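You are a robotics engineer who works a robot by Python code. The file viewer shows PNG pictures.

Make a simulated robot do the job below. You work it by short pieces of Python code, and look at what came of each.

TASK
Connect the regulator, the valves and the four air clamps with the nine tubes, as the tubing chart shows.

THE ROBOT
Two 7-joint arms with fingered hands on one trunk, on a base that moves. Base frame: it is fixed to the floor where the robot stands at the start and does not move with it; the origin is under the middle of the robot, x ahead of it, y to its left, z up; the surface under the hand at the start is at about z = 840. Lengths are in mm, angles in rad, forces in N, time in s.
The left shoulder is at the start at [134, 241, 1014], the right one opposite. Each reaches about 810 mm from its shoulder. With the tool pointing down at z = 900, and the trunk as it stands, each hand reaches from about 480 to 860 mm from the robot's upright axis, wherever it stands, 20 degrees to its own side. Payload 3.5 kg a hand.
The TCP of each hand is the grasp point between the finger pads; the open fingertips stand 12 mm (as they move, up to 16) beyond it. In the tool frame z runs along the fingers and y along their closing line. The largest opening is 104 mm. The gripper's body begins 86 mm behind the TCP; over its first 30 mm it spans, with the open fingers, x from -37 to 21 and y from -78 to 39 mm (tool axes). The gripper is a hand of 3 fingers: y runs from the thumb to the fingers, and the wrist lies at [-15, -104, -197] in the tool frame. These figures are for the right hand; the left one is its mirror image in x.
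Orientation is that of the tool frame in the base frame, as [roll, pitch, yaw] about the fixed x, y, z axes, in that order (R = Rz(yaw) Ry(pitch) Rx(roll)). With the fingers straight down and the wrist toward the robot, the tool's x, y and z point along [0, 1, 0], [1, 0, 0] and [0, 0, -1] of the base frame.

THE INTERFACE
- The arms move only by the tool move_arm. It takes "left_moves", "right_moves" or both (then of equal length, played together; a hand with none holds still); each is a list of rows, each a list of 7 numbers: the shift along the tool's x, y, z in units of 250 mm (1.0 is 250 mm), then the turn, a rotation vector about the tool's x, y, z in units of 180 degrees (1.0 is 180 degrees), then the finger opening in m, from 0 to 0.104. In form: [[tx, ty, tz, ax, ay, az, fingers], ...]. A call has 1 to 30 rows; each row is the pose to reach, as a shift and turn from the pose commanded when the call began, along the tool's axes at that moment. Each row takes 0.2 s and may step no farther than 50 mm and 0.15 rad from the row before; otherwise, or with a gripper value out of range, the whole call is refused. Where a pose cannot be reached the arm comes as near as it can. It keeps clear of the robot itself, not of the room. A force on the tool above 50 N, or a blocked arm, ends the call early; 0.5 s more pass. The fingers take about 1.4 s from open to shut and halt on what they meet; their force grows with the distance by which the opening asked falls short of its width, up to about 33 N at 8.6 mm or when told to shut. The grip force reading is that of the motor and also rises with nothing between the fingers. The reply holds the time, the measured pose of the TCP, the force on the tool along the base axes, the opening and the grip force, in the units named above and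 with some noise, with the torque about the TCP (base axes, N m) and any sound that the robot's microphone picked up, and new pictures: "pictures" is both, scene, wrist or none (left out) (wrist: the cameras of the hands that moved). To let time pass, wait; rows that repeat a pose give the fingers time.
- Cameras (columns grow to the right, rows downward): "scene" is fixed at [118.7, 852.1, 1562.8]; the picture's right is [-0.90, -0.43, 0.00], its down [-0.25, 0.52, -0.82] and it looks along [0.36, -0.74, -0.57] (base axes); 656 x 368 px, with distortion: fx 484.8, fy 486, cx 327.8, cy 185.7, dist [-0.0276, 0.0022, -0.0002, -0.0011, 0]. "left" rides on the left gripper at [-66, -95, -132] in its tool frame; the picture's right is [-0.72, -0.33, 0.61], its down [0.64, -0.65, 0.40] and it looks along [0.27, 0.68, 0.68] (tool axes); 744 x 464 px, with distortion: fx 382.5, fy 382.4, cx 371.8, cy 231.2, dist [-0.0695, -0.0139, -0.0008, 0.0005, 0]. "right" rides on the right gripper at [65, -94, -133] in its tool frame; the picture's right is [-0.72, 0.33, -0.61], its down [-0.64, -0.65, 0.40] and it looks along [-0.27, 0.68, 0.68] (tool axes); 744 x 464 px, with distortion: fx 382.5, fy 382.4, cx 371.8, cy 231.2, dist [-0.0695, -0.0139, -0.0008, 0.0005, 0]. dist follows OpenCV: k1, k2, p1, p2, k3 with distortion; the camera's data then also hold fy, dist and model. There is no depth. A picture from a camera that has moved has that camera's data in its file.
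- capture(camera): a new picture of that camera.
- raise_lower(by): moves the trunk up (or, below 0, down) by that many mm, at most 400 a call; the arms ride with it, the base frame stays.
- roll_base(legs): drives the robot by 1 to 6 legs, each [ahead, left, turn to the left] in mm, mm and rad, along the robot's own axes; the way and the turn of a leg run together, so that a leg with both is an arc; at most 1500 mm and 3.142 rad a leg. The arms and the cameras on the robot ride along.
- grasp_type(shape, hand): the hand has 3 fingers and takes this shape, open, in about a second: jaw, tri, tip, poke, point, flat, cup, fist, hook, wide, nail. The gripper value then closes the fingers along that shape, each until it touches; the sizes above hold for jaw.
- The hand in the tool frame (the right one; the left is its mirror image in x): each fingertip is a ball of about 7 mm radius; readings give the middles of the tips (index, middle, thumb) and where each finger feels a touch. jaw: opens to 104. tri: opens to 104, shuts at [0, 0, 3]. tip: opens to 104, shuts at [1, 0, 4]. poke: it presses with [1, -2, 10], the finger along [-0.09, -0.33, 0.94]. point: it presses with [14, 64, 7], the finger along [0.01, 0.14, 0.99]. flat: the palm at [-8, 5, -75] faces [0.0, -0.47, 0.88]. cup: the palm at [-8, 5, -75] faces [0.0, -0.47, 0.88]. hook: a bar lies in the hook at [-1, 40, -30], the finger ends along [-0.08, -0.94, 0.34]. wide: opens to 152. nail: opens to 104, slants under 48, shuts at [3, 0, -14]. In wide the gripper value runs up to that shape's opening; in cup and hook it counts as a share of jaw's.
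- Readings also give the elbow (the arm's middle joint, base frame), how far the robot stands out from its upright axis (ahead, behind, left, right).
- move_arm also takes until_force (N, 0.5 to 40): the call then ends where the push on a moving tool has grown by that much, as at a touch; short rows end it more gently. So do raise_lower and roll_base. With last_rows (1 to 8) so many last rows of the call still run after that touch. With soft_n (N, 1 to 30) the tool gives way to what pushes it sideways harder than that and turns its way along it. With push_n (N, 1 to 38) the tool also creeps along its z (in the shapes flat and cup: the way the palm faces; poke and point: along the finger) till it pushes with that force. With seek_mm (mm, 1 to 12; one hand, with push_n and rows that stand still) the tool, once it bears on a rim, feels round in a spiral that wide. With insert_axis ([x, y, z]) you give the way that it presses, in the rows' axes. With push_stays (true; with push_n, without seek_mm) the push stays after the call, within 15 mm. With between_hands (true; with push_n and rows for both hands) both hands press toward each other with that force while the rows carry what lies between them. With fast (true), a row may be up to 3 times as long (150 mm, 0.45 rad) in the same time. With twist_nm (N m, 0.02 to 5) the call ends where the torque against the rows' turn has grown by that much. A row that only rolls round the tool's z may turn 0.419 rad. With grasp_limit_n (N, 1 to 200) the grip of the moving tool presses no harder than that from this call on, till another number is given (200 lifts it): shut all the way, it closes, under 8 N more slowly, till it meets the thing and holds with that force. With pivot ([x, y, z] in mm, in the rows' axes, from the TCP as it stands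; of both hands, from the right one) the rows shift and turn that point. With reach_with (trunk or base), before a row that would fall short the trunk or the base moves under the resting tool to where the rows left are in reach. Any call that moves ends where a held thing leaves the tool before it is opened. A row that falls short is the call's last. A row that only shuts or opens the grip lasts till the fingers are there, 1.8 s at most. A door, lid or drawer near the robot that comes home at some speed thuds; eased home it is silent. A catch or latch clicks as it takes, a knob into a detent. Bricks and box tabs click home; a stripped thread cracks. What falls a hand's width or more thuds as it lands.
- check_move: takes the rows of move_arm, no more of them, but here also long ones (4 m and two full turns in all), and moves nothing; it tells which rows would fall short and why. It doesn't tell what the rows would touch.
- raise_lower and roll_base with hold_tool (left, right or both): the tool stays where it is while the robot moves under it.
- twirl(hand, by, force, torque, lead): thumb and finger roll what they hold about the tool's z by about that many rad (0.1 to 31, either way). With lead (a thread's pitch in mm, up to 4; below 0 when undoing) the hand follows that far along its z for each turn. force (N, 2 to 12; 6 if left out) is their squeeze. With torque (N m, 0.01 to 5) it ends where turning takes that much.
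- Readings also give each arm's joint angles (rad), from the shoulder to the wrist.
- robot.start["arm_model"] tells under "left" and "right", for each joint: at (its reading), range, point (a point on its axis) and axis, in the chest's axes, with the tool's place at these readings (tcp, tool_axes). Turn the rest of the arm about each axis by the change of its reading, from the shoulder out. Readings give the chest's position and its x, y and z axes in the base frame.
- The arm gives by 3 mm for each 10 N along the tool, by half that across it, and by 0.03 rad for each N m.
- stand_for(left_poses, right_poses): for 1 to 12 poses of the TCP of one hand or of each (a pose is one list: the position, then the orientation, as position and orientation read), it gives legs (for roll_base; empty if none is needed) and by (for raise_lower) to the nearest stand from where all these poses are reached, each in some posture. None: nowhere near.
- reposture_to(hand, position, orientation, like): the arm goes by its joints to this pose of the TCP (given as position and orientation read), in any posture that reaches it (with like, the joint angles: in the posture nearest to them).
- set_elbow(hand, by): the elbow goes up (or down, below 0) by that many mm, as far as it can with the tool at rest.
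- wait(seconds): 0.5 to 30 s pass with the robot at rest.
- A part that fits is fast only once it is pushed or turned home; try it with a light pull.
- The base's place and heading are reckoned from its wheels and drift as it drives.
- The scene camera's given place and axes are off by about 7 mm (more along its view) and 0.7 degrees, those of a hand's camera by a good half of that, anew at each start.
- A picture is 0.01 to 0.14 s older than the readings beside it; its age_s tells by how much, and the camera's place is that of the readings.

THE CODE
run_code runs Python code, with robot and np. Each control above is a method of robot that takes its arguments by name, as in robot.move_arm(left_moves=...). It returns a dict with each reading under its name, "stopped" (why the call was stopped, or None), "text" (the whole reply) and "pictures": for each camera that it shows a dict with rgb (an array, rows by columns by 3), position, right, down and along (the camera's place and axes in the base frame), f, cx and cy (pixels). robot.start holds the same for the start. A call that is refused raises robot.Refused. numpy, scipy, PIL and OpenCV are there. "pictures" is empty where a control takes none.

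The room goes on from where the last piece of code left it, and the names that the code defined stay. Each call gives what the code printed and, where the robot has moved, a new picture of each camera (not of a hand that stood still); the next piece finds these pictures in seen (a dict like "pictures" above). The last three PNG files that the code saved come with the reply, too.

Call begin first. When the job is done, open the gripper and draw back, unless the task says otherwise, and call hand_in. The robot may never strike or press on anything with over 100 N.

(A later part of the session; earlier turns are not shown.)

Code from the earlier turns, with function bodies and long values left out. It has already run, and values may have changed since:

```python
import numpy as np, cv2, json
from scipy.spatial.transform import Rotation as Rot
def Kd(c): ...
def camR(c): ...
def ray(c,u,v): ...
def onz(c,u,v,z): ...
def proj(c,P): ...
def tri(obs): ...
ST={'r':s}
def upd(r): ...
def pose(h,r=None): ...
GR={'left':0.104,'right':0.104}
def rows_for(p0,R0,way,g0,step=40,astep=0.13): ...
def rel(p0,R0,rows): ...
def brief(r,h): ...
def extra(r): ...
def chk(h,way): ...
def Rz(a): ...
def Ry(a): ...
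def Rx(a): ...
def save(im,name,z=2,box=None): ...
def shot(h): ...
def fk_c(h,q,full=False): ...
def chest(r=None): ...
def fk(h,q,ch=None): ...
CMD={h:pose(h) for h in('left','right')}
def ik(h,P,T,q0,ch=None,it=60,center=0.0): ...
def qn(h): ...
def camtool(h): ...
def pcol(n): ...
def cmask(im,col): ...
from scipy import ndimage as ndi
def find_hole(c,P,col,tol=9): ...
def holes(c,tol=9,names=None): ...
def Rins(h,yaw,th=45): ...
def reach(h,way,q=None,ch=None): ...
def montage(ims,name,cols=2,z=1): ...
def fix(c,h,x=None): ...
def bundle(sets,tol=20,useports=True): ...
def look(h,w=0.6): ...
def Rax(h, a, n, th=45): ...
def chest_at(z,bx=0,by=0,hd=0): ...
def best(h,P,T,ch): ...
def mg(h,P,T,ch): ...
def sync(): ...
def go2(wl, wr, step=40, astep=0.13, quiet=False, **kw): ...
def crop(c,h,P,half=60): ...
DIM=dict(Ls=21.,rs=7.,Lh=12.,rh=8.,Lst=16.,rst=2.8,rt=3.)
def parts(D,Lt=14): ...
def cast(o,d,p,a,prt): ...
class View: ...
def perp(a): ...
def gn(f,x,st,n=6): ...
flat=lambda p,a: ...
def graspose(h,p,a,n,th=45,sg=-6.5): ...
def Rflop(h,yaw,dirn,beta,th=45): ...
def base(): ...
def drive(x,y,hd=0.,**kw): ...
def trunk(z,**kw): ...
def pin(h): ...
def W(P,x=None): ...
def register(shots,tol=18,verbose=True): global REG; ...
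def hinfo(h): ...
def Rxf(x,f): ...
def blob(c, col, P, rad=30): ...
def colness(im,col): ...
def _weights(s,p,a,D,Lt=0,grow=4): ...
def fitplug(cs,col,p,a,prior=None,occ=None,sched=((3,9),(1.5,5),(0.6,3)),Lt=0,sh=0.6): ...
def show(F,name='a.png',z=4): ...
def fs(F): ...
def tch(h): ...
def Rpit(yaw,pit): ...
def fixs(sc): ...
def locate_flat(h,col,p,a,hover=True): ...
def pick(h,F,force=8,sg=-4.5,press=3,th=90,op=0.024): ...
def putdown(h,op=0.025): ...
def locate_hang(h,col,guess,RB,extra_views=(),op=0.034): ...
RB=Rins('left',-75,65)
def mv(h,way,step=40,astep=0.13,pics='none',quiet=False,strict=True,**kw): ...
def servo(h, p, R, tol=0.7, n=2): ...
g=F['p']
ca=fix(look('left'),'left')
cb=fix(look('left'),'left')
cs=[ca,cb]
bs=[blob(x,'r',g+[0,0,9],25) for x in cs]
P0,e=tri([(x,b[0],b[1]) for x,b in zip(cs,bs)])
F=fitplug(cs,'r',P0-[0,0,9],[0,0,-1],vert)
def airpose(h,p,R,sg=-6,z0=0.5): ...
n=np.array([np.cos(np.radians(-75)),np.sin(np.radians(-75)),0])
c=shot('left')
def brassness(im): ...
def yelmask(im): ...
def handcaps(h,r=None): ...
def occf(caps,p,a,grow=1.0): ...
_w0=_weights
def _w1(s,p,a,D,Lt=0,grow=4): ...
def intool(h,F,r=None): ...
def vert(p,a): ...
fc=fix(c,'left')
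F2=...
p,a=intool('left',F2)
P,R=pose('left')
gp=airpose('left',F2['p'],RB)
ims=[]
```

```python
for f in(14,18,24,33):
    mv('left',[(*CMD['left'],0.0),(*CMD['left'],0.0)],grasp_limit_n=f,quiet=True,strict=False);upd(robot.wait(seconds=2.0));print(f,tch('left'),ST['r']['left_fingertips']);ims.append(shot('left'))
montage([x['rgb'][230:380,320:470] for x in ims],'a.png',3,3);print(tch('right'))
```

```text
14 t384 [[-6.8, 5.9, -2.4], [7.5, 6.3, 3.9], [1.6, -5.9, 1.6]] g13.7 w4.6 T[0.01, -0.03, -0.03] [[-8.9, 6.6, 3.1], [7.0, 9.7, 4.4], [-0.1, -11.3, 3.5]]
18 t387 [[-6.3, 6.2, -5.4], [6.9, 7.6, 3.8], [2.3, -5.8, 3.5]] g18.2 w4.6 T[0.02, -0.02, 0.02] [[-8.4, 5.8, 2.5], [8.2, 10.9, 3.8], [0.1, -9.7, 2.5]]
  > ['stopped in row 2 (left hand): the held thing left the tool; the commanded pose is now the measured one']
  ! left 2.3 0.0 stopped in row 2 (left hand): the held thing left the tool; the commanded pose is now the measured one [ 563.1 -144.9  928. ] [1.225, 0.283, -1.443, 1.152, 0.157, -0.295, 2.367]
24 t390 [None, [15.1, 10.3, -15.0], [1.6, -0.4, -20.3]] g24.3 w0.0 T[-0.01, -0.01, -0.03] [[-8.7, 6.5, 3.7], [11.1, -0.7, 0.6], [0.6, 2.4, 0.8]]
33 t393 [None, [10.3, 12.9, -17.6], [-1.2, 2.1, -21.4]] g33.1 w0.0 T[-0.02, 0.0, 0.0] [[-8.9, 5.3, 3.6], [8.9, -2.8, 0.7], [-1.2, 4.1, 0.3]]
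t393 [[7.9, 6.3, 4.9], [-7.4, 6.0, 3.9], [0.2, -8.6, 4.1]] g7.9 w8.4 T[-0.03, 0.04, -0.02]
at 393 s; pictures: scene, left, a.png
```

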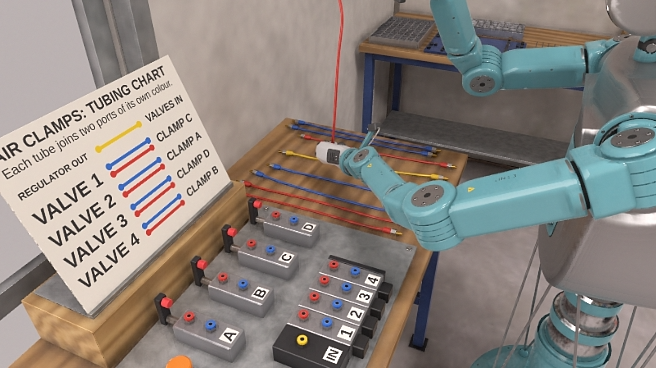

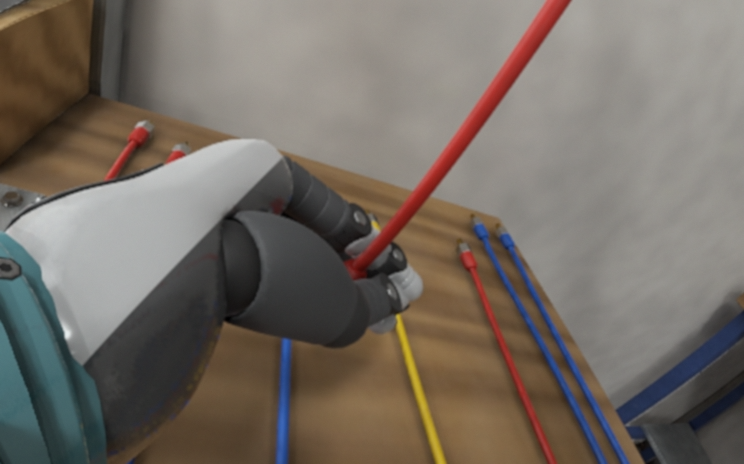

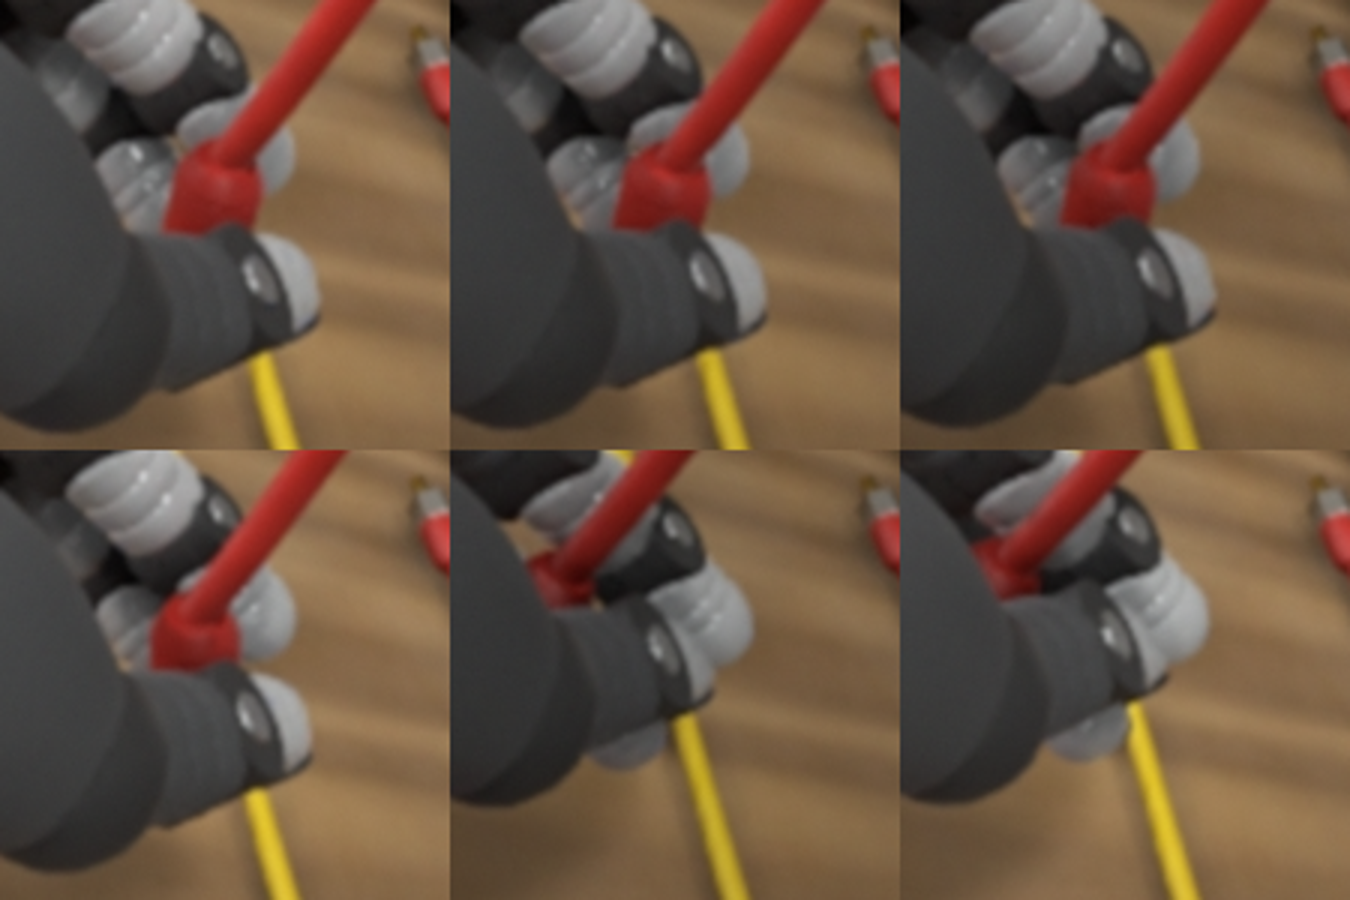

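```python
def hdir(yaw): return np.array([np.cos(np.radians(yaw)),np.sin(np.radians(yaw)),0])
p,R=CMD['left']
mv('left',[(p,R,0.034),(p,R,0.034)],quiet=True,strict=False,grasp_limit_n=12)
mv('left',[(p-hdir(-75)*50,R)],step=10,quiet=True)
def air_grasp(h,col,g,yaw,th=70,z0=2.0,sg=-6,force=12,name='a.png',close=True):
    m=1 if h=='right' else -1;RB=Rins(h,yaw,th);down=np.array([0,0,-1.]);g=np.array(g,float)
    mv(h,(g-RB@[25*m,45,70],RB,0.034),quiet=True);ca=fix(look(h),h)
    mv(h,(g-RB@[5*m,-15,85],RB),quiet=True);cb=fix(look(h),h)
    cs=[ca,cb];bs=[blob(x,col,g+[0,0,9],38) for x in cs];P0,e=tri([(x,b[0],b[1]) for x,b in zip(cs,bs)])
    F=fitplug(cs,col,P0-[0,0,9],down,vert);print('hang',P0,e,fs(F))
    if F['cost']>40 or max(e)>3: show(F,name);raise RuntimeError('bad fit')
    gp=airpose(h,F['p'],RB,sg,z0)
    mv(h,[(gp-hdir(yaw)*40,RB,0.03)],quiet=True);mv(h,[(gp,RB)],step=12,quiet=True);fc=fix(look(h),h)
    F2=fitplug([ca,cb,fc],col,F['p'],down,vert,occ=[None,None,occf(handcaps(h),F['p'],down)],sched=((1.5,5),(0.6,3)));print('near',fs(F2))
    if F2['cost']>40: show(F2,name);raise RuntimeError('bad fit 2')
    P,R=pose(h);d=airpose(h,F2['p']+F2['off'][2],RB,sg,z0)-P;print('nudge',d)
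    if np.linalg.norm(d)>0.7: mv(h,(CMD[h][0]+d,CMD[h][1]),quiet=True)
    if close:
        mv(h,[(*CMD[h],0.0),(*CMD[h],0.0)],grasp_limit_n=6,quiet=True)
        mv(h,[(*CMD[h],0.0),(*CMD[h],0.0)],grasp_limit_n=force,quiet=True);upd(robot.wait(seconds=.5));print(tch(h))
    c=shot(h);u=395 if h=='left' else 350
    montage([v.over(F2['p']+o,F2['a'],F2['D'],3) for v,o in zip(F2['vs'],F2['off'])]+[cv2.resize(c['rgb'][240:370,u-65:u+65],None,fx=3,fy=3,interpolation=cv2.INTER_CUBIC)],name,4)
    return F2
upd(robot.wait(seconds=4))
F=air_grasp('left','r',F2['p'],-75)
```

```text
hang [ 564.9 -143.3  930.3] [0.7, 0.7] p[ 562.7 -141.4  921.3] a[ -1.8   0.8 -57.3] cost 34.5 off[0.6, 0.6] b[0.91, 0.86]
near p[ 562.8 -141.8  921.2] a[ -1.7   0.9 -57.3] cost 36.7 off[0.7, 0.6, 0.5] b[0.91, 0.88, 0.0]
nudge [ 0.7 -3.6 -0.2]
t409 [[-8.1, 4.8, 3.7], [7.9, 6.4, 6.6], [-1.1, -8.0, 3.4]] g11.5 w5.2 T[-0.05, 0.0, 0.02]
at 409 s; pictures: scene, left, a.png
```

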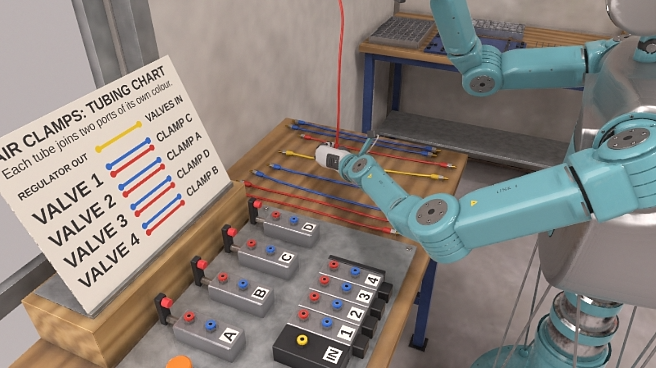

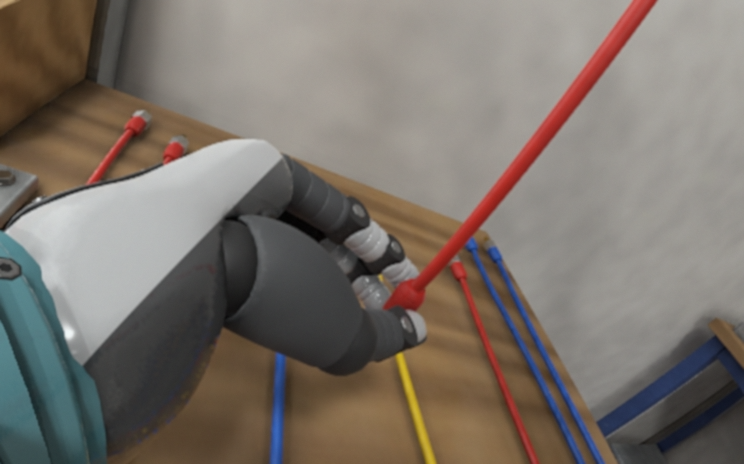

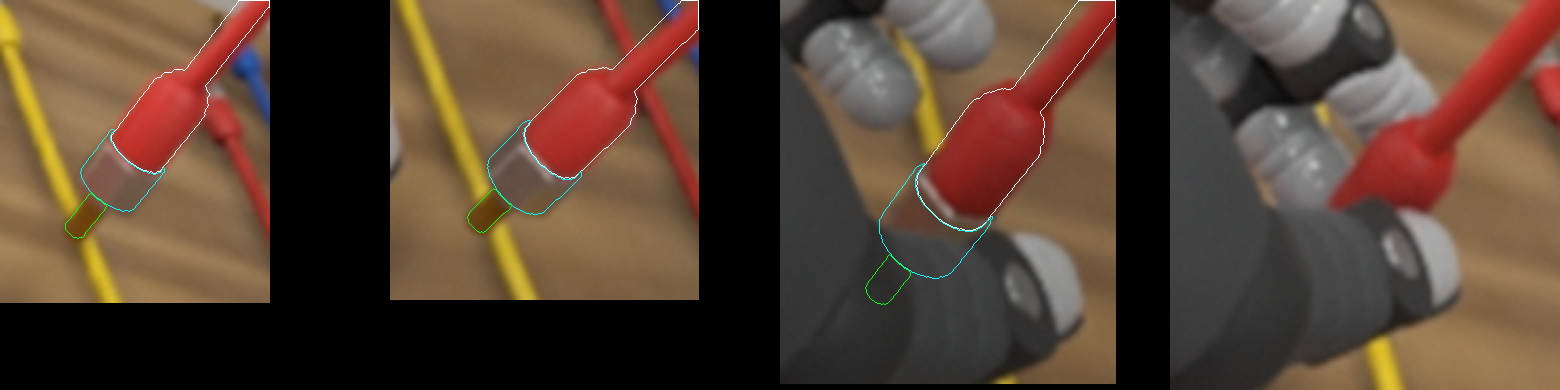

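```python
RB=Rins('left',-75,70);print(pose('left')[0],CMD['left'][0],airpose('left',F['p'],RB,-6,2.0),ST['r']['left_fingertips'])
def inhand_own(h,col,th=70,z0=2,c=None):
    c=c or fix(look(h),h);P,R=pose(h);m=1 if h=='right' else -1;t=np.radians(th)
    a=R@np.array([-m*np.sin(t),0,np.cos(t)]);p=P+R@np.array([0,-0.8,z0])+6*a
    def pr(pp,aa):
        q=R.T@(pp-6*aa-P);b=R.T@aa;return [(q[1]+1)/0.8,b[1]*20,(np.degrees(np.arccos(b[2]))-th)/15]
    F=fitplug([c],col,p,a,pr,occ=[occf(handcaps(h),p,a)],sched=((2,6),(1,4),(0.6,3)));p,a=intool(h,F)
    print('own: pinch',p-6*a,'theta %.1f ay %.1f'%(np.degrees(np.arccos(a[2])),a[1]*57.3),'cost %.1f'%F['cost']);return F
Fo=inhand_own('left','r');show(Fo,z=6)
```

```text
[ 564.6 -139.2  927.5] [ 563.7 -142.9  927.5] [ 563.  -139.7  927.6] [[-9.1, 10.0, 5.1], [8.3, 9.9, 4.5], [-0.2, -12.9, 2.6]]
own: pinch [-0.  -1.   7.6] theta 69.9 ay -0.0 cost 0.0
at 410 s; pictures: scene, a.png
```

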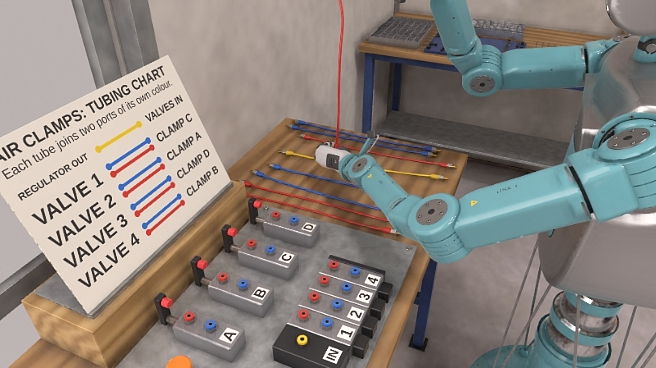

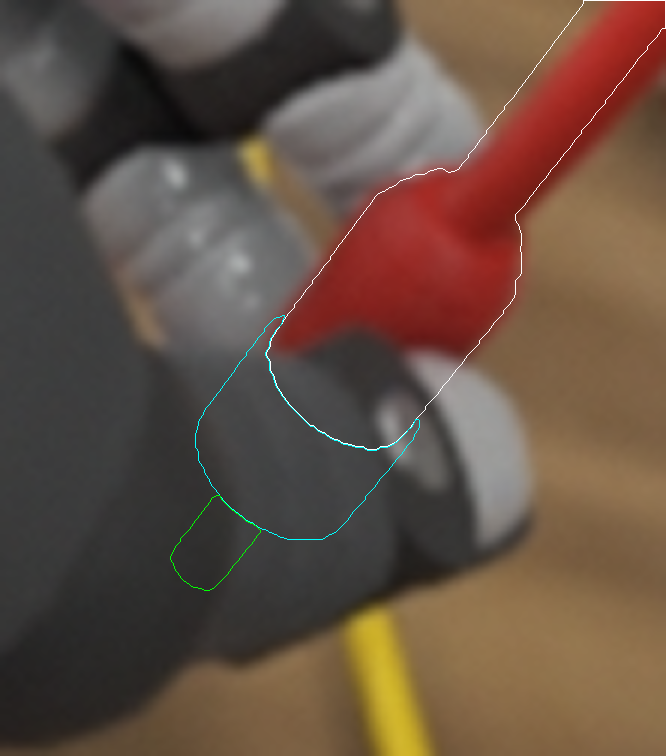

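```python
p,R=CMD['left']
mv('left',[(p,R,0.030),(p,R,0.030)],quiet=True,strict=False)
def sleeve_xy(c,col,P,rad=14):
    m=colness(c['rgb'],col);u,v=proj(c,P)[0];sc=c['f']/((P-c['position'])@camR(c))[2];w=int((rad+12)*sc);x0,y0=max(0,int(u)-w),max(0,int(v)-w)
    m=m[y0:int(v)+w,x0:int(u)+w];g=cv2.GaussianBlur(m,(0,0),5*sc);Y,X=np.mgrid[:m.shape[0],:m.shape[1]];g=g*(np.hypot(X+x0-u,Y+y0-v)<rad*sc)
    wt=np.clip(g-0.85*g.max(),0,None);cy,cx=ndi.center_of_mass(wt);return np.array([cx+x0,cy+y0]),sc
def swing(h,col,P,n=6):
    o=[];cs=[]
    for i in range(n):
        r=robot.capture(camera=h);c=fix(r['pictures'][h],h);uv,sc=sleeve_xy(c,col,P);o.append([r.get('time',0),*(uv/sc)]);cs.append(c)
    o=np.array(o);o[:,1:]-=o[:,1:].mean(0);return o,cs
for k in range(4):
    o,cs=swing('left','r',F['p']+[0,0,10]);print(np.round(o,2).tolist());upd(robot.wait(seconds=3))
```

```text
[[0.0, -0.26, -0.2], [0.0, 0.05, 0.05], [0.0, 0.05, 0.04], [0.0, 0.05, 0.04], [0.0, 0.05, 0.04], [0.0, 0.06, 0.03]]
[[0.0, 0.0, 0.0], [0.0, 0.0, -0.0], [0.0, 0.0, -0.01], [0.0, -0.0, 0.0], [0.0, -0.01, 0.0], [0.0, -0.0, -0.0]]
[[0.0, 0.01, -0.01], [0.0, -0.0, 0.01], [0.0, -0.0, 0.0], [0.0, 0.0, -0.01], [0.0, -0.01, 0.0], [0.0, 0.0, -0.0]]
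[[0.0, -0.0, 0.0], [0.0, 0.0, 0.0], [0.0, -0.0, 0.0], [0.0, 0.0, -0.0], [0.0, -0.0, 0.0], [0.0, 0.0, -0.0]]
at 424 s; pictures: scene, left
```

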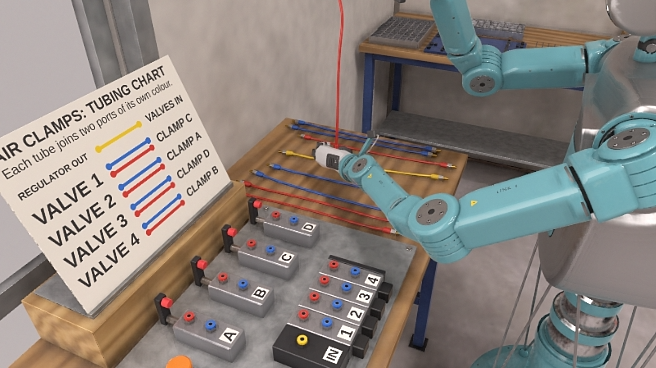

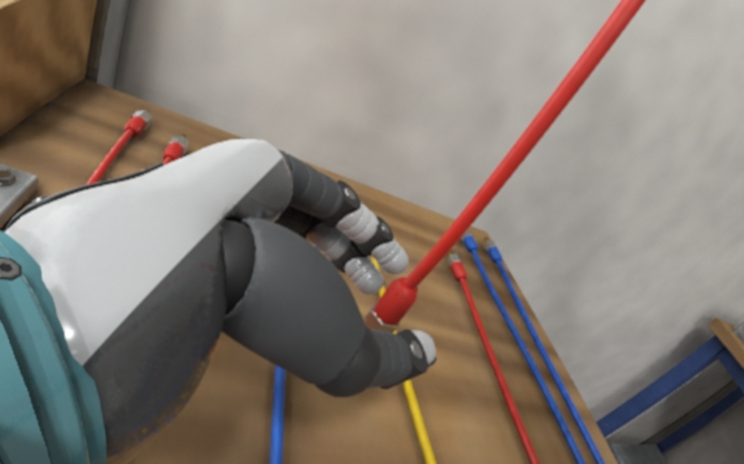

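```python
def still(h,col,P,tol=0.5,maxn=24):
    o=[]
    for i in range(maxn):
        c=fix(look(h,0.5),h);uv,sc=sleeve_xy(c,col,P);o.append(uv/sc)
        if len(o)>=3 and np.ptp(np.array(o[-3:]),axis=0).max()<tol: break
    else: print('still swinging',np.ptp(np.array(o[-3:]),axis=0))
    if len(o)>3: print('waited',len(o))
    return c
def air_close(h,force=12):
    mv(h,[(*CMD[h],0.0),(*CMD[h],0.0)],grasp_limit_n=6,quiet=True);print(tch(h))
    mv(h,[(*CMD[h],0.0),(*CMD[h],0.0)],grasp_limit_n=force,quiet=True);upd(robot.wait(seconds=.5));print(tch(h))
def air_grasp(h,col,g,yaw,th=70,z0=2.0,sg=-6,force=12,name='a.png',close=True):
    m=1 if h=='right' else -1;RB=Rins(h,yaw,th);down=np.array([0,0,-1.]);g=np.array(g,float)
    mv(h,(g-RB@[25*m,45,70],RB,0.034),quiet=True);ca=fix(look(h),h)
    b=blob(ca,col,g+[0,0,9],38);o,d=ray(ca,b[0],b[1]);ca=still(h,col,o+d*((g-o)@d))
    mv(h,(g-RB@[5*m,-15,85],RB),quiet=True);cb=fix(look(h),h)
    cs=[ca,cb];bs=[blob(x,col,g+[0,0,9],38) for x in cs];P0,e=tri([(x,b[0],b[1]) for x,b in zip(cs,bs)])
    F=fitplug(cs,col,P0-[0,0,9],down,vert);print('hang',e,fs(F))
    if F['cost']>45 or max(e)>3: show(F,name);raise RuntimeError('bad fit')
    gp=airpose(h,F['p'],RB,sg,z0)
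    mv(h,[(gp-hdir(yaw)*40,RB,0.03)],quiet=True);servo(h,gp-hdir(yaw)*40,RB,1.5,1);mv(h,[(CMD[h][0]+hdir(yaw)*40,CMD[h][1])],step=12,quiet=True);fc=still(h,col,F['p']+[0,0,10])
    F2=fitplug([ca,cb,fc],col,F['p'],down,vert,occ=[None,None,occf(handcaps(h),F['p'],down)],sched=((1.5,5),(0.6,3)),sh=1.5);print('near',fs(F2))
    if F2['cost']>45: show(F2,name);raise RuntimeError('bad fit 2')
    P,R=pose(h);tg=airpose(h,F2['p']+F2['off'][2],RB,sg,z0);print('nudge',tg-P)
    if np.linalg.norm(tg-P)>0.8: servo(h,tg,RB,0.8,1)
    if close: air_close(h,force)
    c=shot(h);u=395 if h=='left' else 350
    montage([v.over(F2['p']+o,F2['a'],F2['D'],3) for v,o in zip(F2['vs'],F2['off'])]+[cv2.resize(c['rgb'][240:370,u-65:u+65],None,fx=3,fy=3,interpolation=cv2.INTER_CUBIC)],name,4)
    return F2
p,R=CMD['left'];mv('left',[(p-hdir(-75)*50,R)],step=10,quiet=True)
F=air_grasp('left','r',F['p'],-75);Fo=inhand_own('left','r')
```

```text
hang [0.8, 0.8] p[ 563.8 -141.9  922.5] a[ -1.6   0.9 -57.3] cost 44.2 off[0.7, 0.8] b[0.91, 0.87]
near p[ 560.2 -138.1  925.2] a[ -1.3   0.9 -57.3] cost 40.9 off[1.6, 1.4, 0.2] b[0.88, 0.86, 0.0]
nudge [-4.2  3.4  1.8]
t439 [[-7.6, 4.4, 4.1], [8.3, 4.1, 5.6], [-0.5, -9.8, 4.3]] g6.3 w6.9 T[0.0, 0.0, 0.03]
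t440 [[-7.6, 3.7, 4.2], [9.8, 3.3, 5.0], [-0.4, -10.1, 4.5]] g12.0 w6.2 T[0.02, 0.01, 0.0]
own: pinch [ 3.6 -1.   5.2] theta 70.0 ay 0.0 cost 0.0
at 441 s; pictures: scene, left, a.png
```

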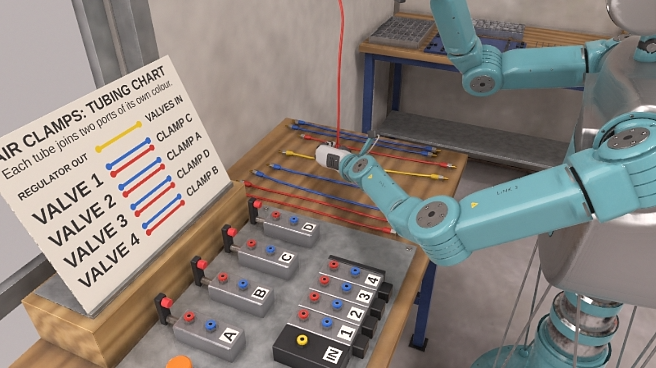

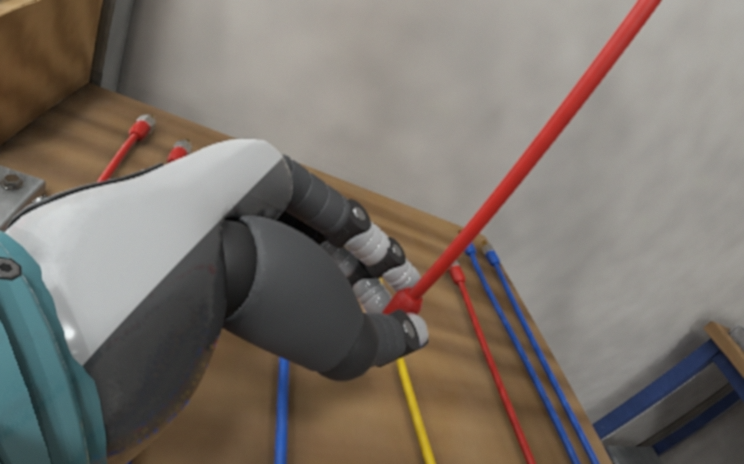

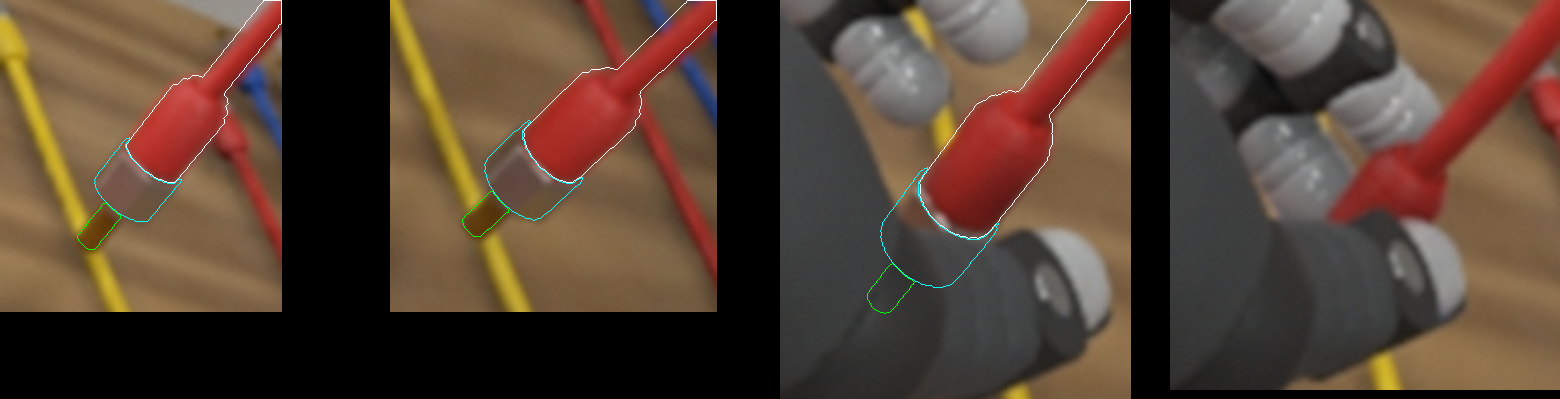

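```python
def _w2(s,p,a,D,Lt=0,grow=4):
    occ=np.zeros(s.C.shape) if s.occ is None else s.occ
    if s.col!='y':
        ym=yelmask(s.im)
        if ym.sum()>60*s.sc**2: occ=np.maximum(occ,ym)
    m=s.dn(cast(s.o,s.d,p,a,[(-D['Ls']-grow,D['Lh']-2,7+grow,1)])[0]>0)
    # mask the tube along the line it really takes
    e=proj(s.c,p-a*D['Ls'])[0];f=proj(s.c,p)[0]-e;f/=np.linalg.norm(f);Cf=colness(s.c['rgb'],s.col);bestv=-1
    for an in np.radians(np.arange(0,360,5)):
        d=np.array([np.cos(an),np.sin(an)]);q=e[None]+d[None]*np.arange(9,22,1.5)[:,None]*s.sc
        if d@f>0.64: continue
        v=ndi.map_coordinates(ndi.uniform_filter(Cf,3) if 0 else Cf,[q[:,1],q[:,0]],order=1).mean()-0.02*(d@f)
        if v>bestv: bestv,bd=v,d
    ang=np.arctan2(bd[1],bd[0]);aa=ang+np.radians(np.arange(-25,26,2.5));ww=[]
    for an in aa:
        q=e[None]+np.array([np.cos(an),np.sin(an)])[None]*np.arange(11,22,1.5)[:,None]*s.sc;ww.append(ndi.map_coordinates(Cf,[q[:,1],q[:,0]],order=1).mean())
    ww=np.array(ww)**2+1e-9;ang=(aa*ww).sum()/ww.sum();bd=np.array([np.cos(ang),np.sin(ang)])
    Y,X=np.mgrid[s.y0:s.y1,s.x0:s.x1];al=((X-e[0])*bd[0]+(Y-e[1])*bd[1])/s.sc;ac=np.abs((X-e[0])*bd[1]-(Y-e[1])*bd[0])/s.sc
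    tube=(al>0)&(ac<3.2+0.3*grow)
    b=s.dn(cast(s.o,s.d,p,a,[(D['Lh']-3,D['Lh']+D['Lst']+grow,3+grow,1)])[0]>0)
    s.wc=m*(1-tube)*(1-occ);s.wb=b*(1-occ)
    if s.col=='y':
        st=s.dn(cast(s.o,s.d,p,a,[(D['Lh']-2,D['Lh']+D['Lst']+grow,3+grow,1)])[0]>0);s.wc=s.wc*(1-st)
        sl=s.dn(cast(s.o,s.d,p,a,[(-D['Ls'],3,9,1)])[0]>0);s.wb=s.wb*(1-sl)
    ex=(s.rend(p,a,D)[2]*s.wb).sum();s.bfrac=(s.B*s.wb).sum()/max(ex,1e-3)
    if s.bfrac<0.35 or ex<8*s.sc**2: s.wb=s.wb*0
    elif s.bfrac<0.9: s.B=np.clip(s.B/s.bfrac*0.9,0,1)
View.weights=_w2
def parts(D,Lt=14):
    Ls=D['Ls'];dr=D.get('dr',0.);rs=D['rs']+dr
    return [(-Ls-dr,-Ls+1.3,rs-2.2,1),(-Ls+1.3,-Ls+2.7,rs-1.4,1),(-Ls+2.7,-Ls+4,rs-0.6,1),(-Ls+4,dr,rs,1),(dr,D['Lh'],max(D['rh'],rs+.3),2),(D['Lh'],D['Lh']+D['Lst'],D['rst'],3)]
def fitplug(cs,col,p,a,prior=None,occ=None,sched=((3,9),(1.5,5),(0.6,3)),Lt=0,sh=0.6):
    p=np.array(p,float);a=np.array(a,float);a/=np.linalg.norm(a);n=len(cs);off=np.zeros((n,3))
    shs=np.array([sh if n>1 else 0.02]*2+[0.8])
    for sig,grow in sched:
        vs=[View(c,col,p,a,9+grow,None if occ is None else occ[i],3) for i,c in enumerate(cs)]
        dv=lambda i,o:camR(cs[i])[:,:2]@o[:2]
        for i,v in enumerate(vs): v.weights(p+dv(i,off[i]),a,DIM,0,grow)
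        u,w=perp(a);cache={}
        def un(x):
            aa=a+(x[3]*u+x[4]*w)/25
            return p+x[:3],aa/np.linalg.norm(aa),off+x[5:].reshape(-1,3)
        def f(x):
            pp,aa,oo=un(x);r=[]
            for i,v in enumerate(vs):
                k=(i,x[:5].tobytes(),oo[i].tobytes())
                if k not in cache: cache[k]=v.res(pp+dv(i,oo[i]),aa,dict(DIM,dr=oo[i,2]),sig*v.sc/1.5,0)
                r.append(cache[k])
            r.append((oo/shs).ravel()*0.5)
            if prior: r.append(np.array(prior(pp,aa),float))
            return np.concatenate(r)
        x,cost,H=gn(f,np.zeros(5+3*n),np.full(5+3*n,0.3+0.2*sig),8);p,a,off=un(x)
    return dict(p=p,a=a,D=dict(DIM),cost=cost,vs=vs,off=[dv(i,off[i]) for i in range(n)],dr=off[:,2])
def fs(F): return f"p{F['p']} a{F['a']*57.3} cost {F['cost']:.1f} off{[round(float(np.linalg.norm(o)),1) for o in F['off']]} dr{F['dr']} b{[round(float(v.bfrac),2) for v in F['vs']]}"
cs3=[v.c for v in F['vs']]
G=fitplug(cs3[:2],'r',[563,-141,922],[0,0,-1],vert);print(fs(G))
Fo=inhand_own('left','r');print(fs(Fo))
montage([v.over(X['p']+o,X['a'],X['D'],4) for X in(G,Fo) for v,o in zip(X['vs'],X['off'])]+[cv2.resize((np.dstack([v.C,v.B,np.maximum(v.wc,v.wb)*.7])*255).astype(np.uint8),None,fx=4,fy=4) for X in(G,Fo) for v in X['vs']],'a.png',3)
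```

```text
p[ 559.8 -138.   925.8] a[ -1.3   1.4 -57.3] cost 60.8 off[1.4, 1.5] dr[0.1 0. ] b[0.88, 0.85]
own: pinch [ 3.2 -1.   5.2] theta 69.9 ay 0.0 cost 0.1
p[ 561.5 -141.3  920.9] a[  0.1  -0.3 -57.3] cost 0.1 off[0.0] dr[-0.1] b[0.0]
at 441 s; pictures: scene, a.png
```

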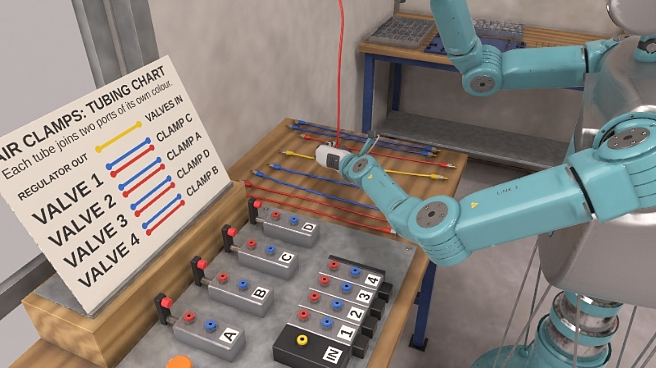

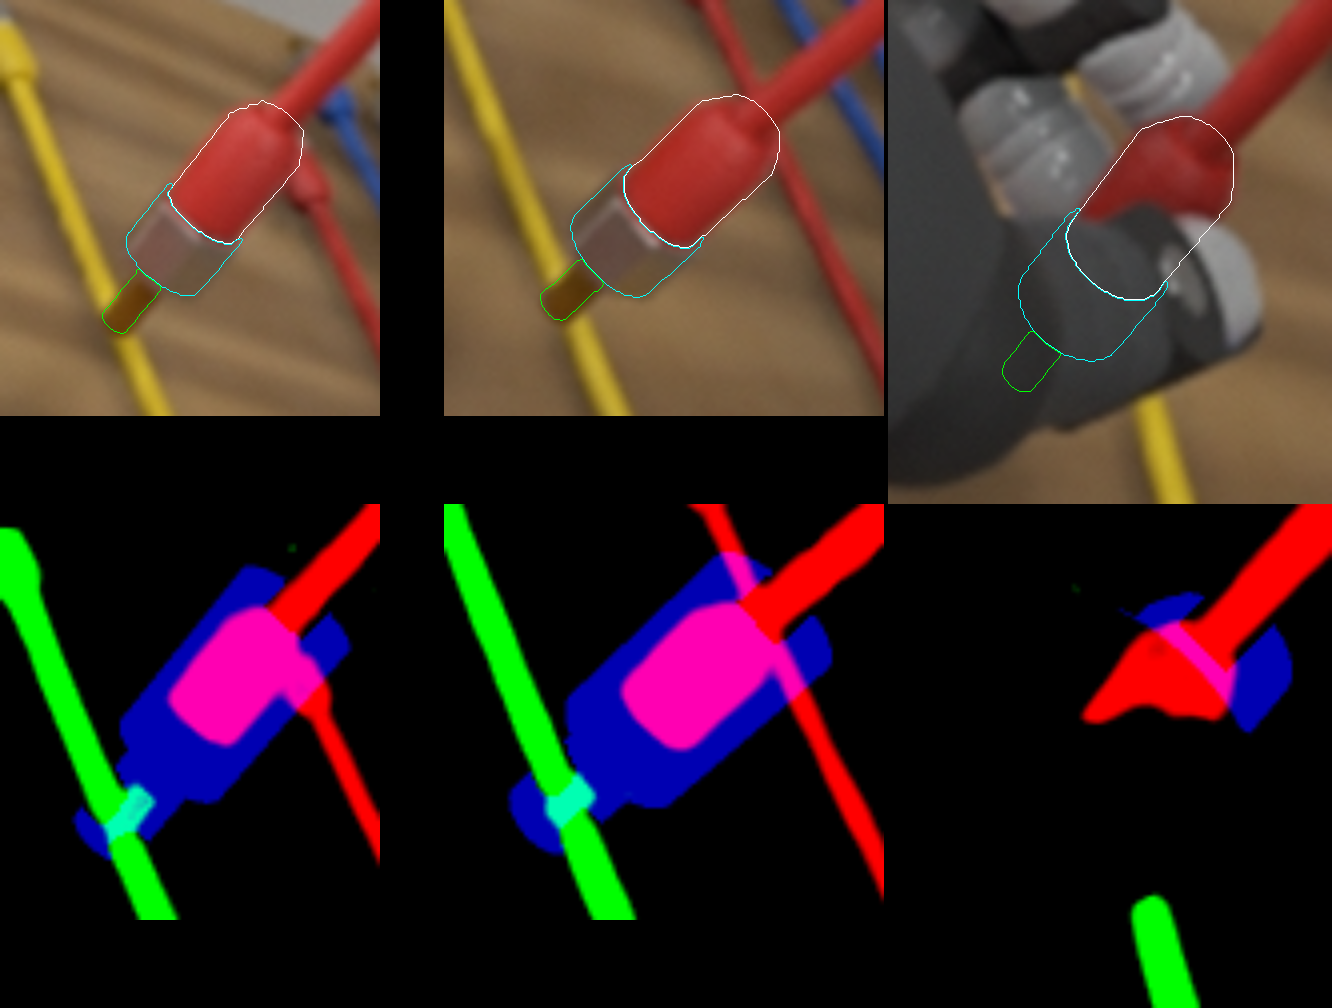

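```python
def handcaps(h,r=None):
    r=r or ST['r'];P,R=pose(h,r);t=np.array(r[h+'_fingertips']);m=1 if h=='right' else -1;caps=[]
    th=t[2];ip=th+[0*m,-12,-22];mc=np.array([-3*m,th[1]*0.3-31,-52]);caps+=[(th,ip,7.8),(ip,mc,8.5),(mc,np.array([-3*m,-40,-80]),12)]
    for k in(0,1):
        d=t[k]+[0,10,-15];pp=t[k]+[0,20,-40];caps+=[(t[k],d,7.),(d,pp,7.5),(pp,np.array([t[k][0],26,-88]),8.5)]
    return [(P+R@a,P+R@b,rr) for a,b,rr in caps]
c=fix(shot('left'),'left');im=cv2.resize(c['rgb'],None,fx=3,fy=3,interpolation=cv2.INTER_CUBIC)
for A,B,rr in handcaps('left')[:4]:
    for X in(A,(A+B)/2,B):
        uv=(proj(c,X)[0]+.5)*3;sc=c['f']/((X-c['position'])@camR(c))[2];cv2.circle(im,tuple(int(t) for t in uv),int(rr*sc*3),(0,255,0),1)
save(im[500:1250,600:1450],'a.png',1)
```

```text
at 441 s; pictures: a.png
```

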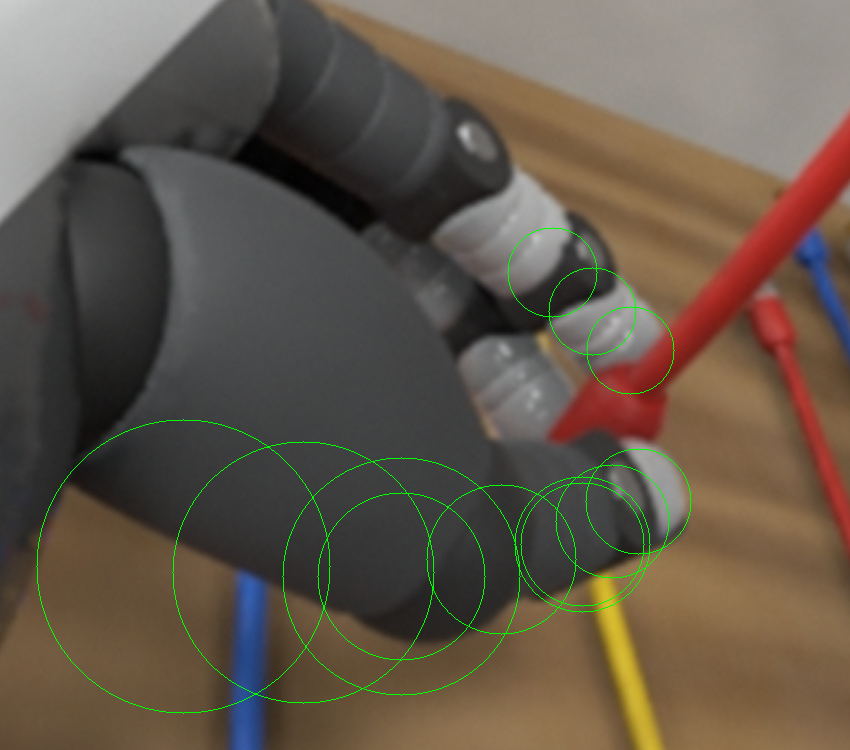

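```python
def handcaps(h,r=None):
    r=r or ST['r'];P,R=pose(h,r);t=np.array(r[h+'_fingertips']);m=1 if h=='right' else -1;caps=[]
    th=t[2];ip=th+[4.5*m,-11,-22];mc=np.array([7*m,th[1]*0.8-23,-48]);caps+=[(th,ip,8.3),(ip,mc,9),(np.array([9*m,th[1]*0.6-26,-68]),np.array([10*m,-32,-90]),14)]
    for k in(0,1):
        d=t[k]+[0,10,-15];pp=t[k]+[0,20,-40];caps+=[(t[k],d,7.),(d,pp,7.5),(pp,np.array([t[k][0],26,-88]),8.5)]
    return [(P+R@a,P+R@b,rr) for a,b,rr in caps]
im=cv2.resize(c['rgb'],None,fx=3,fy=3,interpolation=cv2.INTER_CUBIC)
for A,B,rr in handcaps('left')[:3]:
    for X in(A,(A+B)/2,B):
        uv=(proj(c,X)[0]+.5)*3;sc=c['f']/((X-c['position'])@camR(c))[2];cv2.circle(im,tuple(int(t) for t in uv),int(rr*sc*3),(0,255,0),1)
save(im[600:1200,800:1400],'b.png',1)
def inhand_own(h,col,th=70,z0=2,c=None,quiet=False):
    c=c or fix(look(h),h);P,R=pose(h);m=1 if h=='right' else -1;t=np.radians(th)
    T=ST['r'].get(h+'_touch');y0=-1
    if T and T[2] and (T[0] or T[1]): y0=(T[2][1]+np.mean([x[1] for x in T[:2] if x]))/2-0.2
    a=R@np.array([-m*np.sin(t),0,np.cos(t)]);p=P+R@np.array([0,y0,z0])+6*a
    def pr(pp,aa):
        q=R.T@(pp-6*aa-P);b=R.T@aa;return [(q[1]-y0)/0.5,b[1]*20,(np.degrees(np.arccos(b[2]))-th)/12]
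    F=fitplug([c],col,p,a,pr,occ=[occf(handcaps(h)[:3],p,a,0.7)],sched=((2,6),(1,4),(0.6,3)));p,a=intool(h,F);F['pinch']=p-6*a
    if not quiet: print('own: pinch',p-6*a,'theta %.1f ay %.1f'%(np.degrees(np.arccos(a[2])),a[1]*57.3),'cost %.1f'%F['cost'],F['dr'])
    return F
Fo=inhand_own('left','r')
def air_grasp(h,col,g,yaw,th=70,z0=2.0,sg=-6,force=12,name='a.png',close=True):
    m=1 if h=='right' else -1;RB=Rins(h,yaw,th);down=np.array([0,0,-1.]);g=np.array(g,float)
    mv(h,(g-RB@[25*m,-50,105],RB,0.034),quiet=True);ca=fix(look(h),h)
    b=blob(ca,col,g+[0,0,9],38);o,d=ray(ca,b[0],b[1]);ca=still(h,col,o+d*((g-o)@d))
    mv(h,[(g-RB@[30*m,40,105],RB),(g-RB@[35*m,115,70],RB)],quiet=True);cb=fix(look(h),h)
    cs=[ca,cb];bs=[blob(x,col,g+[0,0,9],38) for x in cs];P0,e=tri([(x,b[0],b[1]) for x,b in zip(cs,bs)])
    F=fitplug(cs,col,P0-[0,0,9],down,vert);print('hang',e,fs(F))
    if F['cost']>90 or max(e)>3.5: show(F,name);raise RuntimeError('bad fit')
    gp=airpose(h,F['p'],RB,sg,z0)
    mv(h,[(gp-hdir(yaw)*70,RB,0.03),(gp-hdir(yaw)*35,RB)],quiet=True);servo(h,gp-hdir(yaw)*35,RB,1.5,1);mv(h,[(CMD[h][0]+hdir(yaw)*35,CMD[h][1])],step=12,quiet=True);fc=still(h,col,F['p']+[0,0,10])
    d=F['p']-fc['position'];d/=np.linalg.norm(d)
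    F2=fitplug([fc],col,F['p'],down,lambda p,a:vert(p,a)+[(p-F['p'])@d*5],occ=[occf(handcaps(h)[:3],F['p'],down)],sched=((2,6),(1.5,5),(0.6,3)));print('near',fs(F2))
    if F2['cost']>45: show(F2,name);raise RuntimeError('bad fit 2')
    P,R=pose(h);tg=airpose(h,F2['p'],RB,sg,z0);print('nudge',tg-P)
    if np.linalg.norm(tg-P)>0.8: servo(h,tg,RB,0.8,1)
    if close: air_close(h,force)
    Fo=inhand_own(h,col,th,z0)
    montage([v.over(X['p']+o,X['a'],X['D'],3) for X in(F,F2,Fo) for v,o in zip(X['vs'],X['off'])],name,4)
    return F2,Fo
p,R=CMD['left'];mv('left',[(p,R,0.030),(p,R,0.030)],quiet=True,strict=False);mv('left',[(p-hdir(-75)*50,R)],step=10,quiet=True)
F,Fo=air_grasp('left','r',[563,-142,922],-75)
```

```text
own: pinch [ 1.5 -3.6  1.1] theta 69.6 ay -0.1 cost 6.1 [-0.3]
hang [0.0, 0.0] p[ 565.5 -141.4  921.4] a[ -1.8   0.4 -57.3] cost 26.6 off[0.4, 0.1] dr[ 0.2 -0.2] b[0.79, 0.81]
near p[ 566.1 -139.8  920.9] a[  0.2   0.3 -57.3] cost 0.4 off[0.0] dr[-0.1] b[0.0]
nudge [-1.   3.2 -1.2]
t459 [[-8.6, 3.1, -0.2], [7.6, 4.3, 5.1], [-0.3, -9.5, 1.6]] g6.1 w9.4 T[-0.02, 0.02, 0.01]
t460 [[-7.8, 2.9, -0.6], [7.4, 3.7, 5.0], [0.9, -10.2, 0.5]] g12.1 w7.4 T[0.0, 0.0, 0.0]
own: pinch [ 0.8 -3.5  1.6] theta 65.6 ay -0.3 cost 0.3 [-0.1]
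at 461 s; pictures: scene, left, b.png, a.png
```

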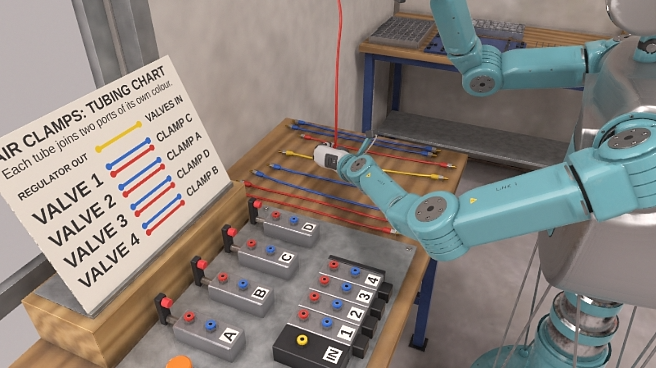

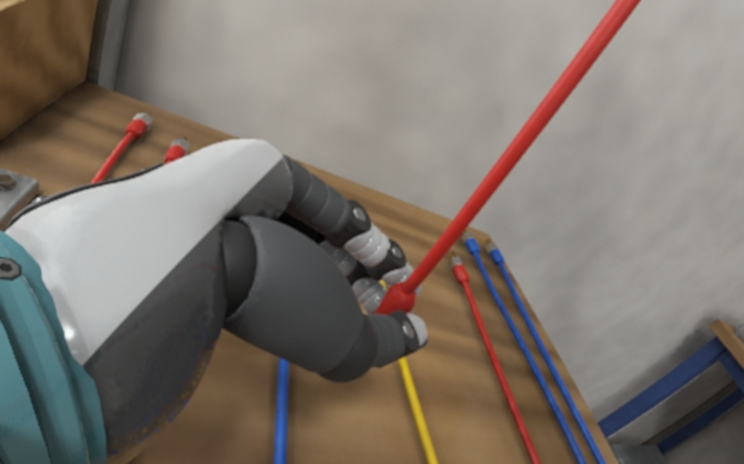

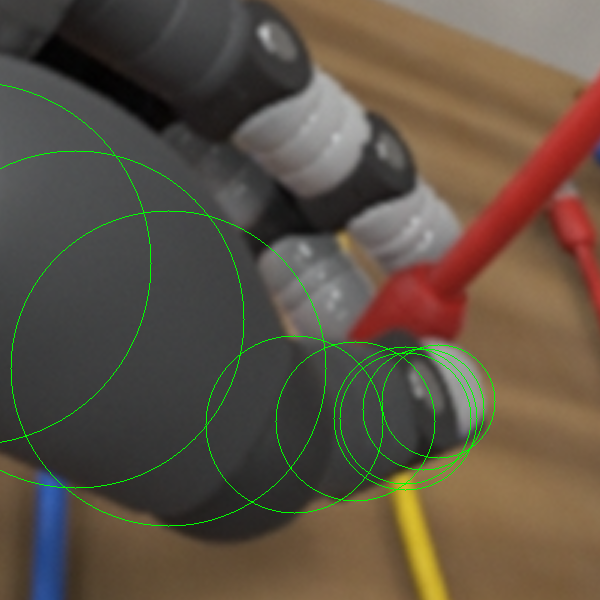

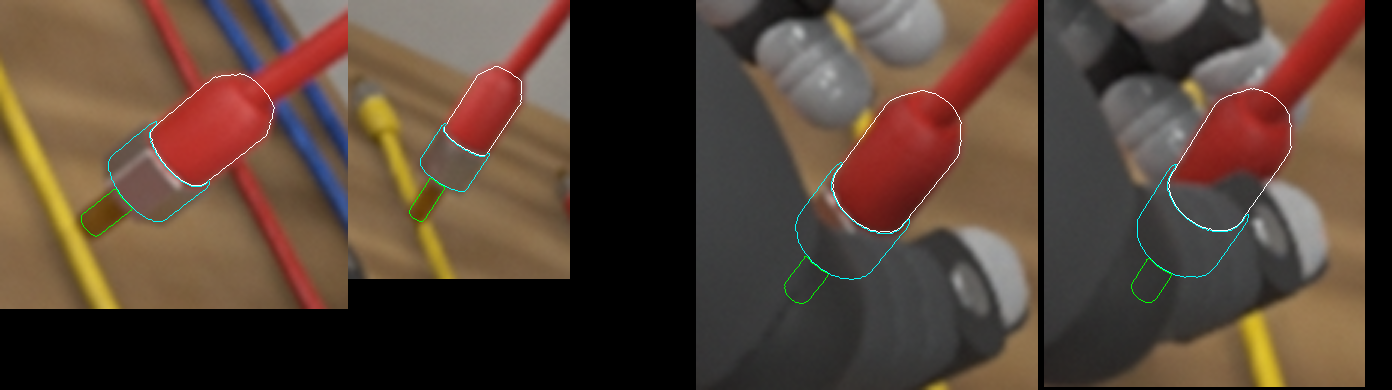

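```python
def slerp(A,B,t): return A@Rot.from_rotvec(Rot.from_matrix(A.T@B).as_rotvec()*t).as_matrix()
RLh=Rpit(-5,55)
wl=[([545,-40,1090],slerp(Rins('left',-75,70),RLh,0.5)),([560,-130,1225],RLh)]
wr=[([545,-275,1130],Rpit(0,28)),([530,-178,880],Rpit(0,0))]
print(chk('left',wl+[([560,-130,1340],RLh)])[:200]);print(chk('right',wr)[:200])
reach('left',wl+[([560,-130,1340],RLh)]);reach('right',wr)
```

```text
left hand would fall short: row 3 (row 3: the arm would meet the other arm; short by 71.0 mm and 0.0 rad; the last pose is in reach with the trunk moved by -100.0 mm; with reach_with the robot looks f
every row is in reach
right fingertips at the last pose, as now bent (base frame): [[541.0, -168.0, 875.0], [541.0, -186.0, 875.0], [518.0, -177.0, 876.0]]
[ 545  -40 1090] err 0 0.0 margin 0.73 q [1.28, 0.56, -1.14, 1.78, 0.17, -0.92, 1.71] elbow [ 205.  284. 1096.]
[ 560 -130 1225] err 0 0.0 margin 0.54 q [1.6, 0.14, -1.25, 1.54, -0.06, -1.28, 1.27] elbow [ 257.  159. 1173.]
[ 560 -130 1340] err 0 0.0 margin 0.48 q [1.85, 0.08, -1.18, 1.37, 0.18, -1.26, 1.14] elbow [ 254.  144. 1251.]
[ 545 -275 1130] err 0 0.0 margin 0.55 q [1.18, 0.42, -0.6, 1.78, 0.29, -1.46, 0.63] elbow [ 212. -445. 1075.]
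[ 530 -178  880] err 0 0.0 margin 0.61 q [1.12, 0.21, -0.97, 1.25, 0.41, -1.3, 0.82] elbow [ 216. -375. 1044.]
at 461 s; pictures: scene
```

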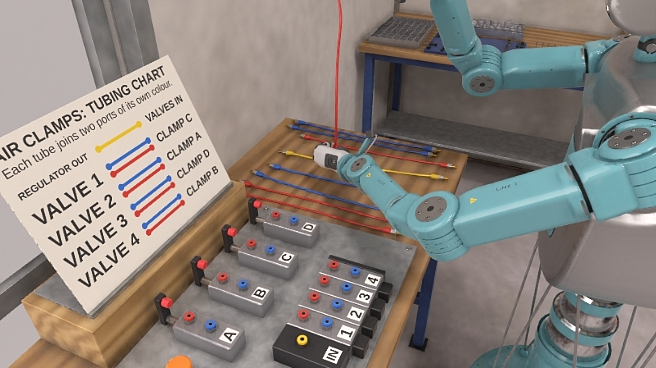

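```python
for a_,b_ in zip(wl,wr):
    r=go2(a_,b_,step=14,astep=0.07,quiet=True);print(tch('left'));print(tch('right'))
    if r['stopped']: break
```

```text
t465 [[-7.7, 2.8, -0.8], [8.8, 3.4, 5.4], [0.4, -9.2, 1.1]] g11.6 w5.6 T[0.02, -0.01, 0.03]
t465 [[9.6, 6.0, 6.3], [-9.3, 6.2, 4.2], [-0.3, -6.3, 4.5]] g8.5 w8.6 T[0.02, -0.01, 0.02]
  ! left 17.6 0.072 stopped in row 20 (right hand): the held thing left the tool; the commanded pose is now the measured one ['left_touch: [[-7.9, 2.7, -3.2], [8.8, 2.4, 2.5], [0.7, -9.9, 0.8]]', "left joints allow a turn about the tool's z of: [2.618, -1.745]", "right joints allow a turn about the tool's z of: [1.222, -1.396]", 'stopped in row 20 (right hand): the held thing left the tool; the commanded pose is now the measured one']
  ! right 25.6 0.049 stopped in row 20 (right hand): the held thing left the tool; the commanded pose is now the measured one ['left_touch: [[-7.9, 2.7, -3.2], [8.8, 2.4, 2.5], [0.7, -9.9, 0.8]]', "left joints allow a turn about the tool's z of: [2.618, -1.745]", "right joints allow a turn about the tool's z of: [1.222, -1.396]", 'stopped in row 20 (right hand): the held thing left the tool; the commanded pose is now the measured one']
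t469 [[-7.9, 2.7, -3.2], [8.8, 2.4, 2.5], [0.7, -9.9, 0.8]] g12.0 w6.7 T[0.04, -0.01, -0.01]
t469 None g3.2 w0.0 T[0.01, 0.0, -0.03]
at 469 s; pictures: scene, right, left
```

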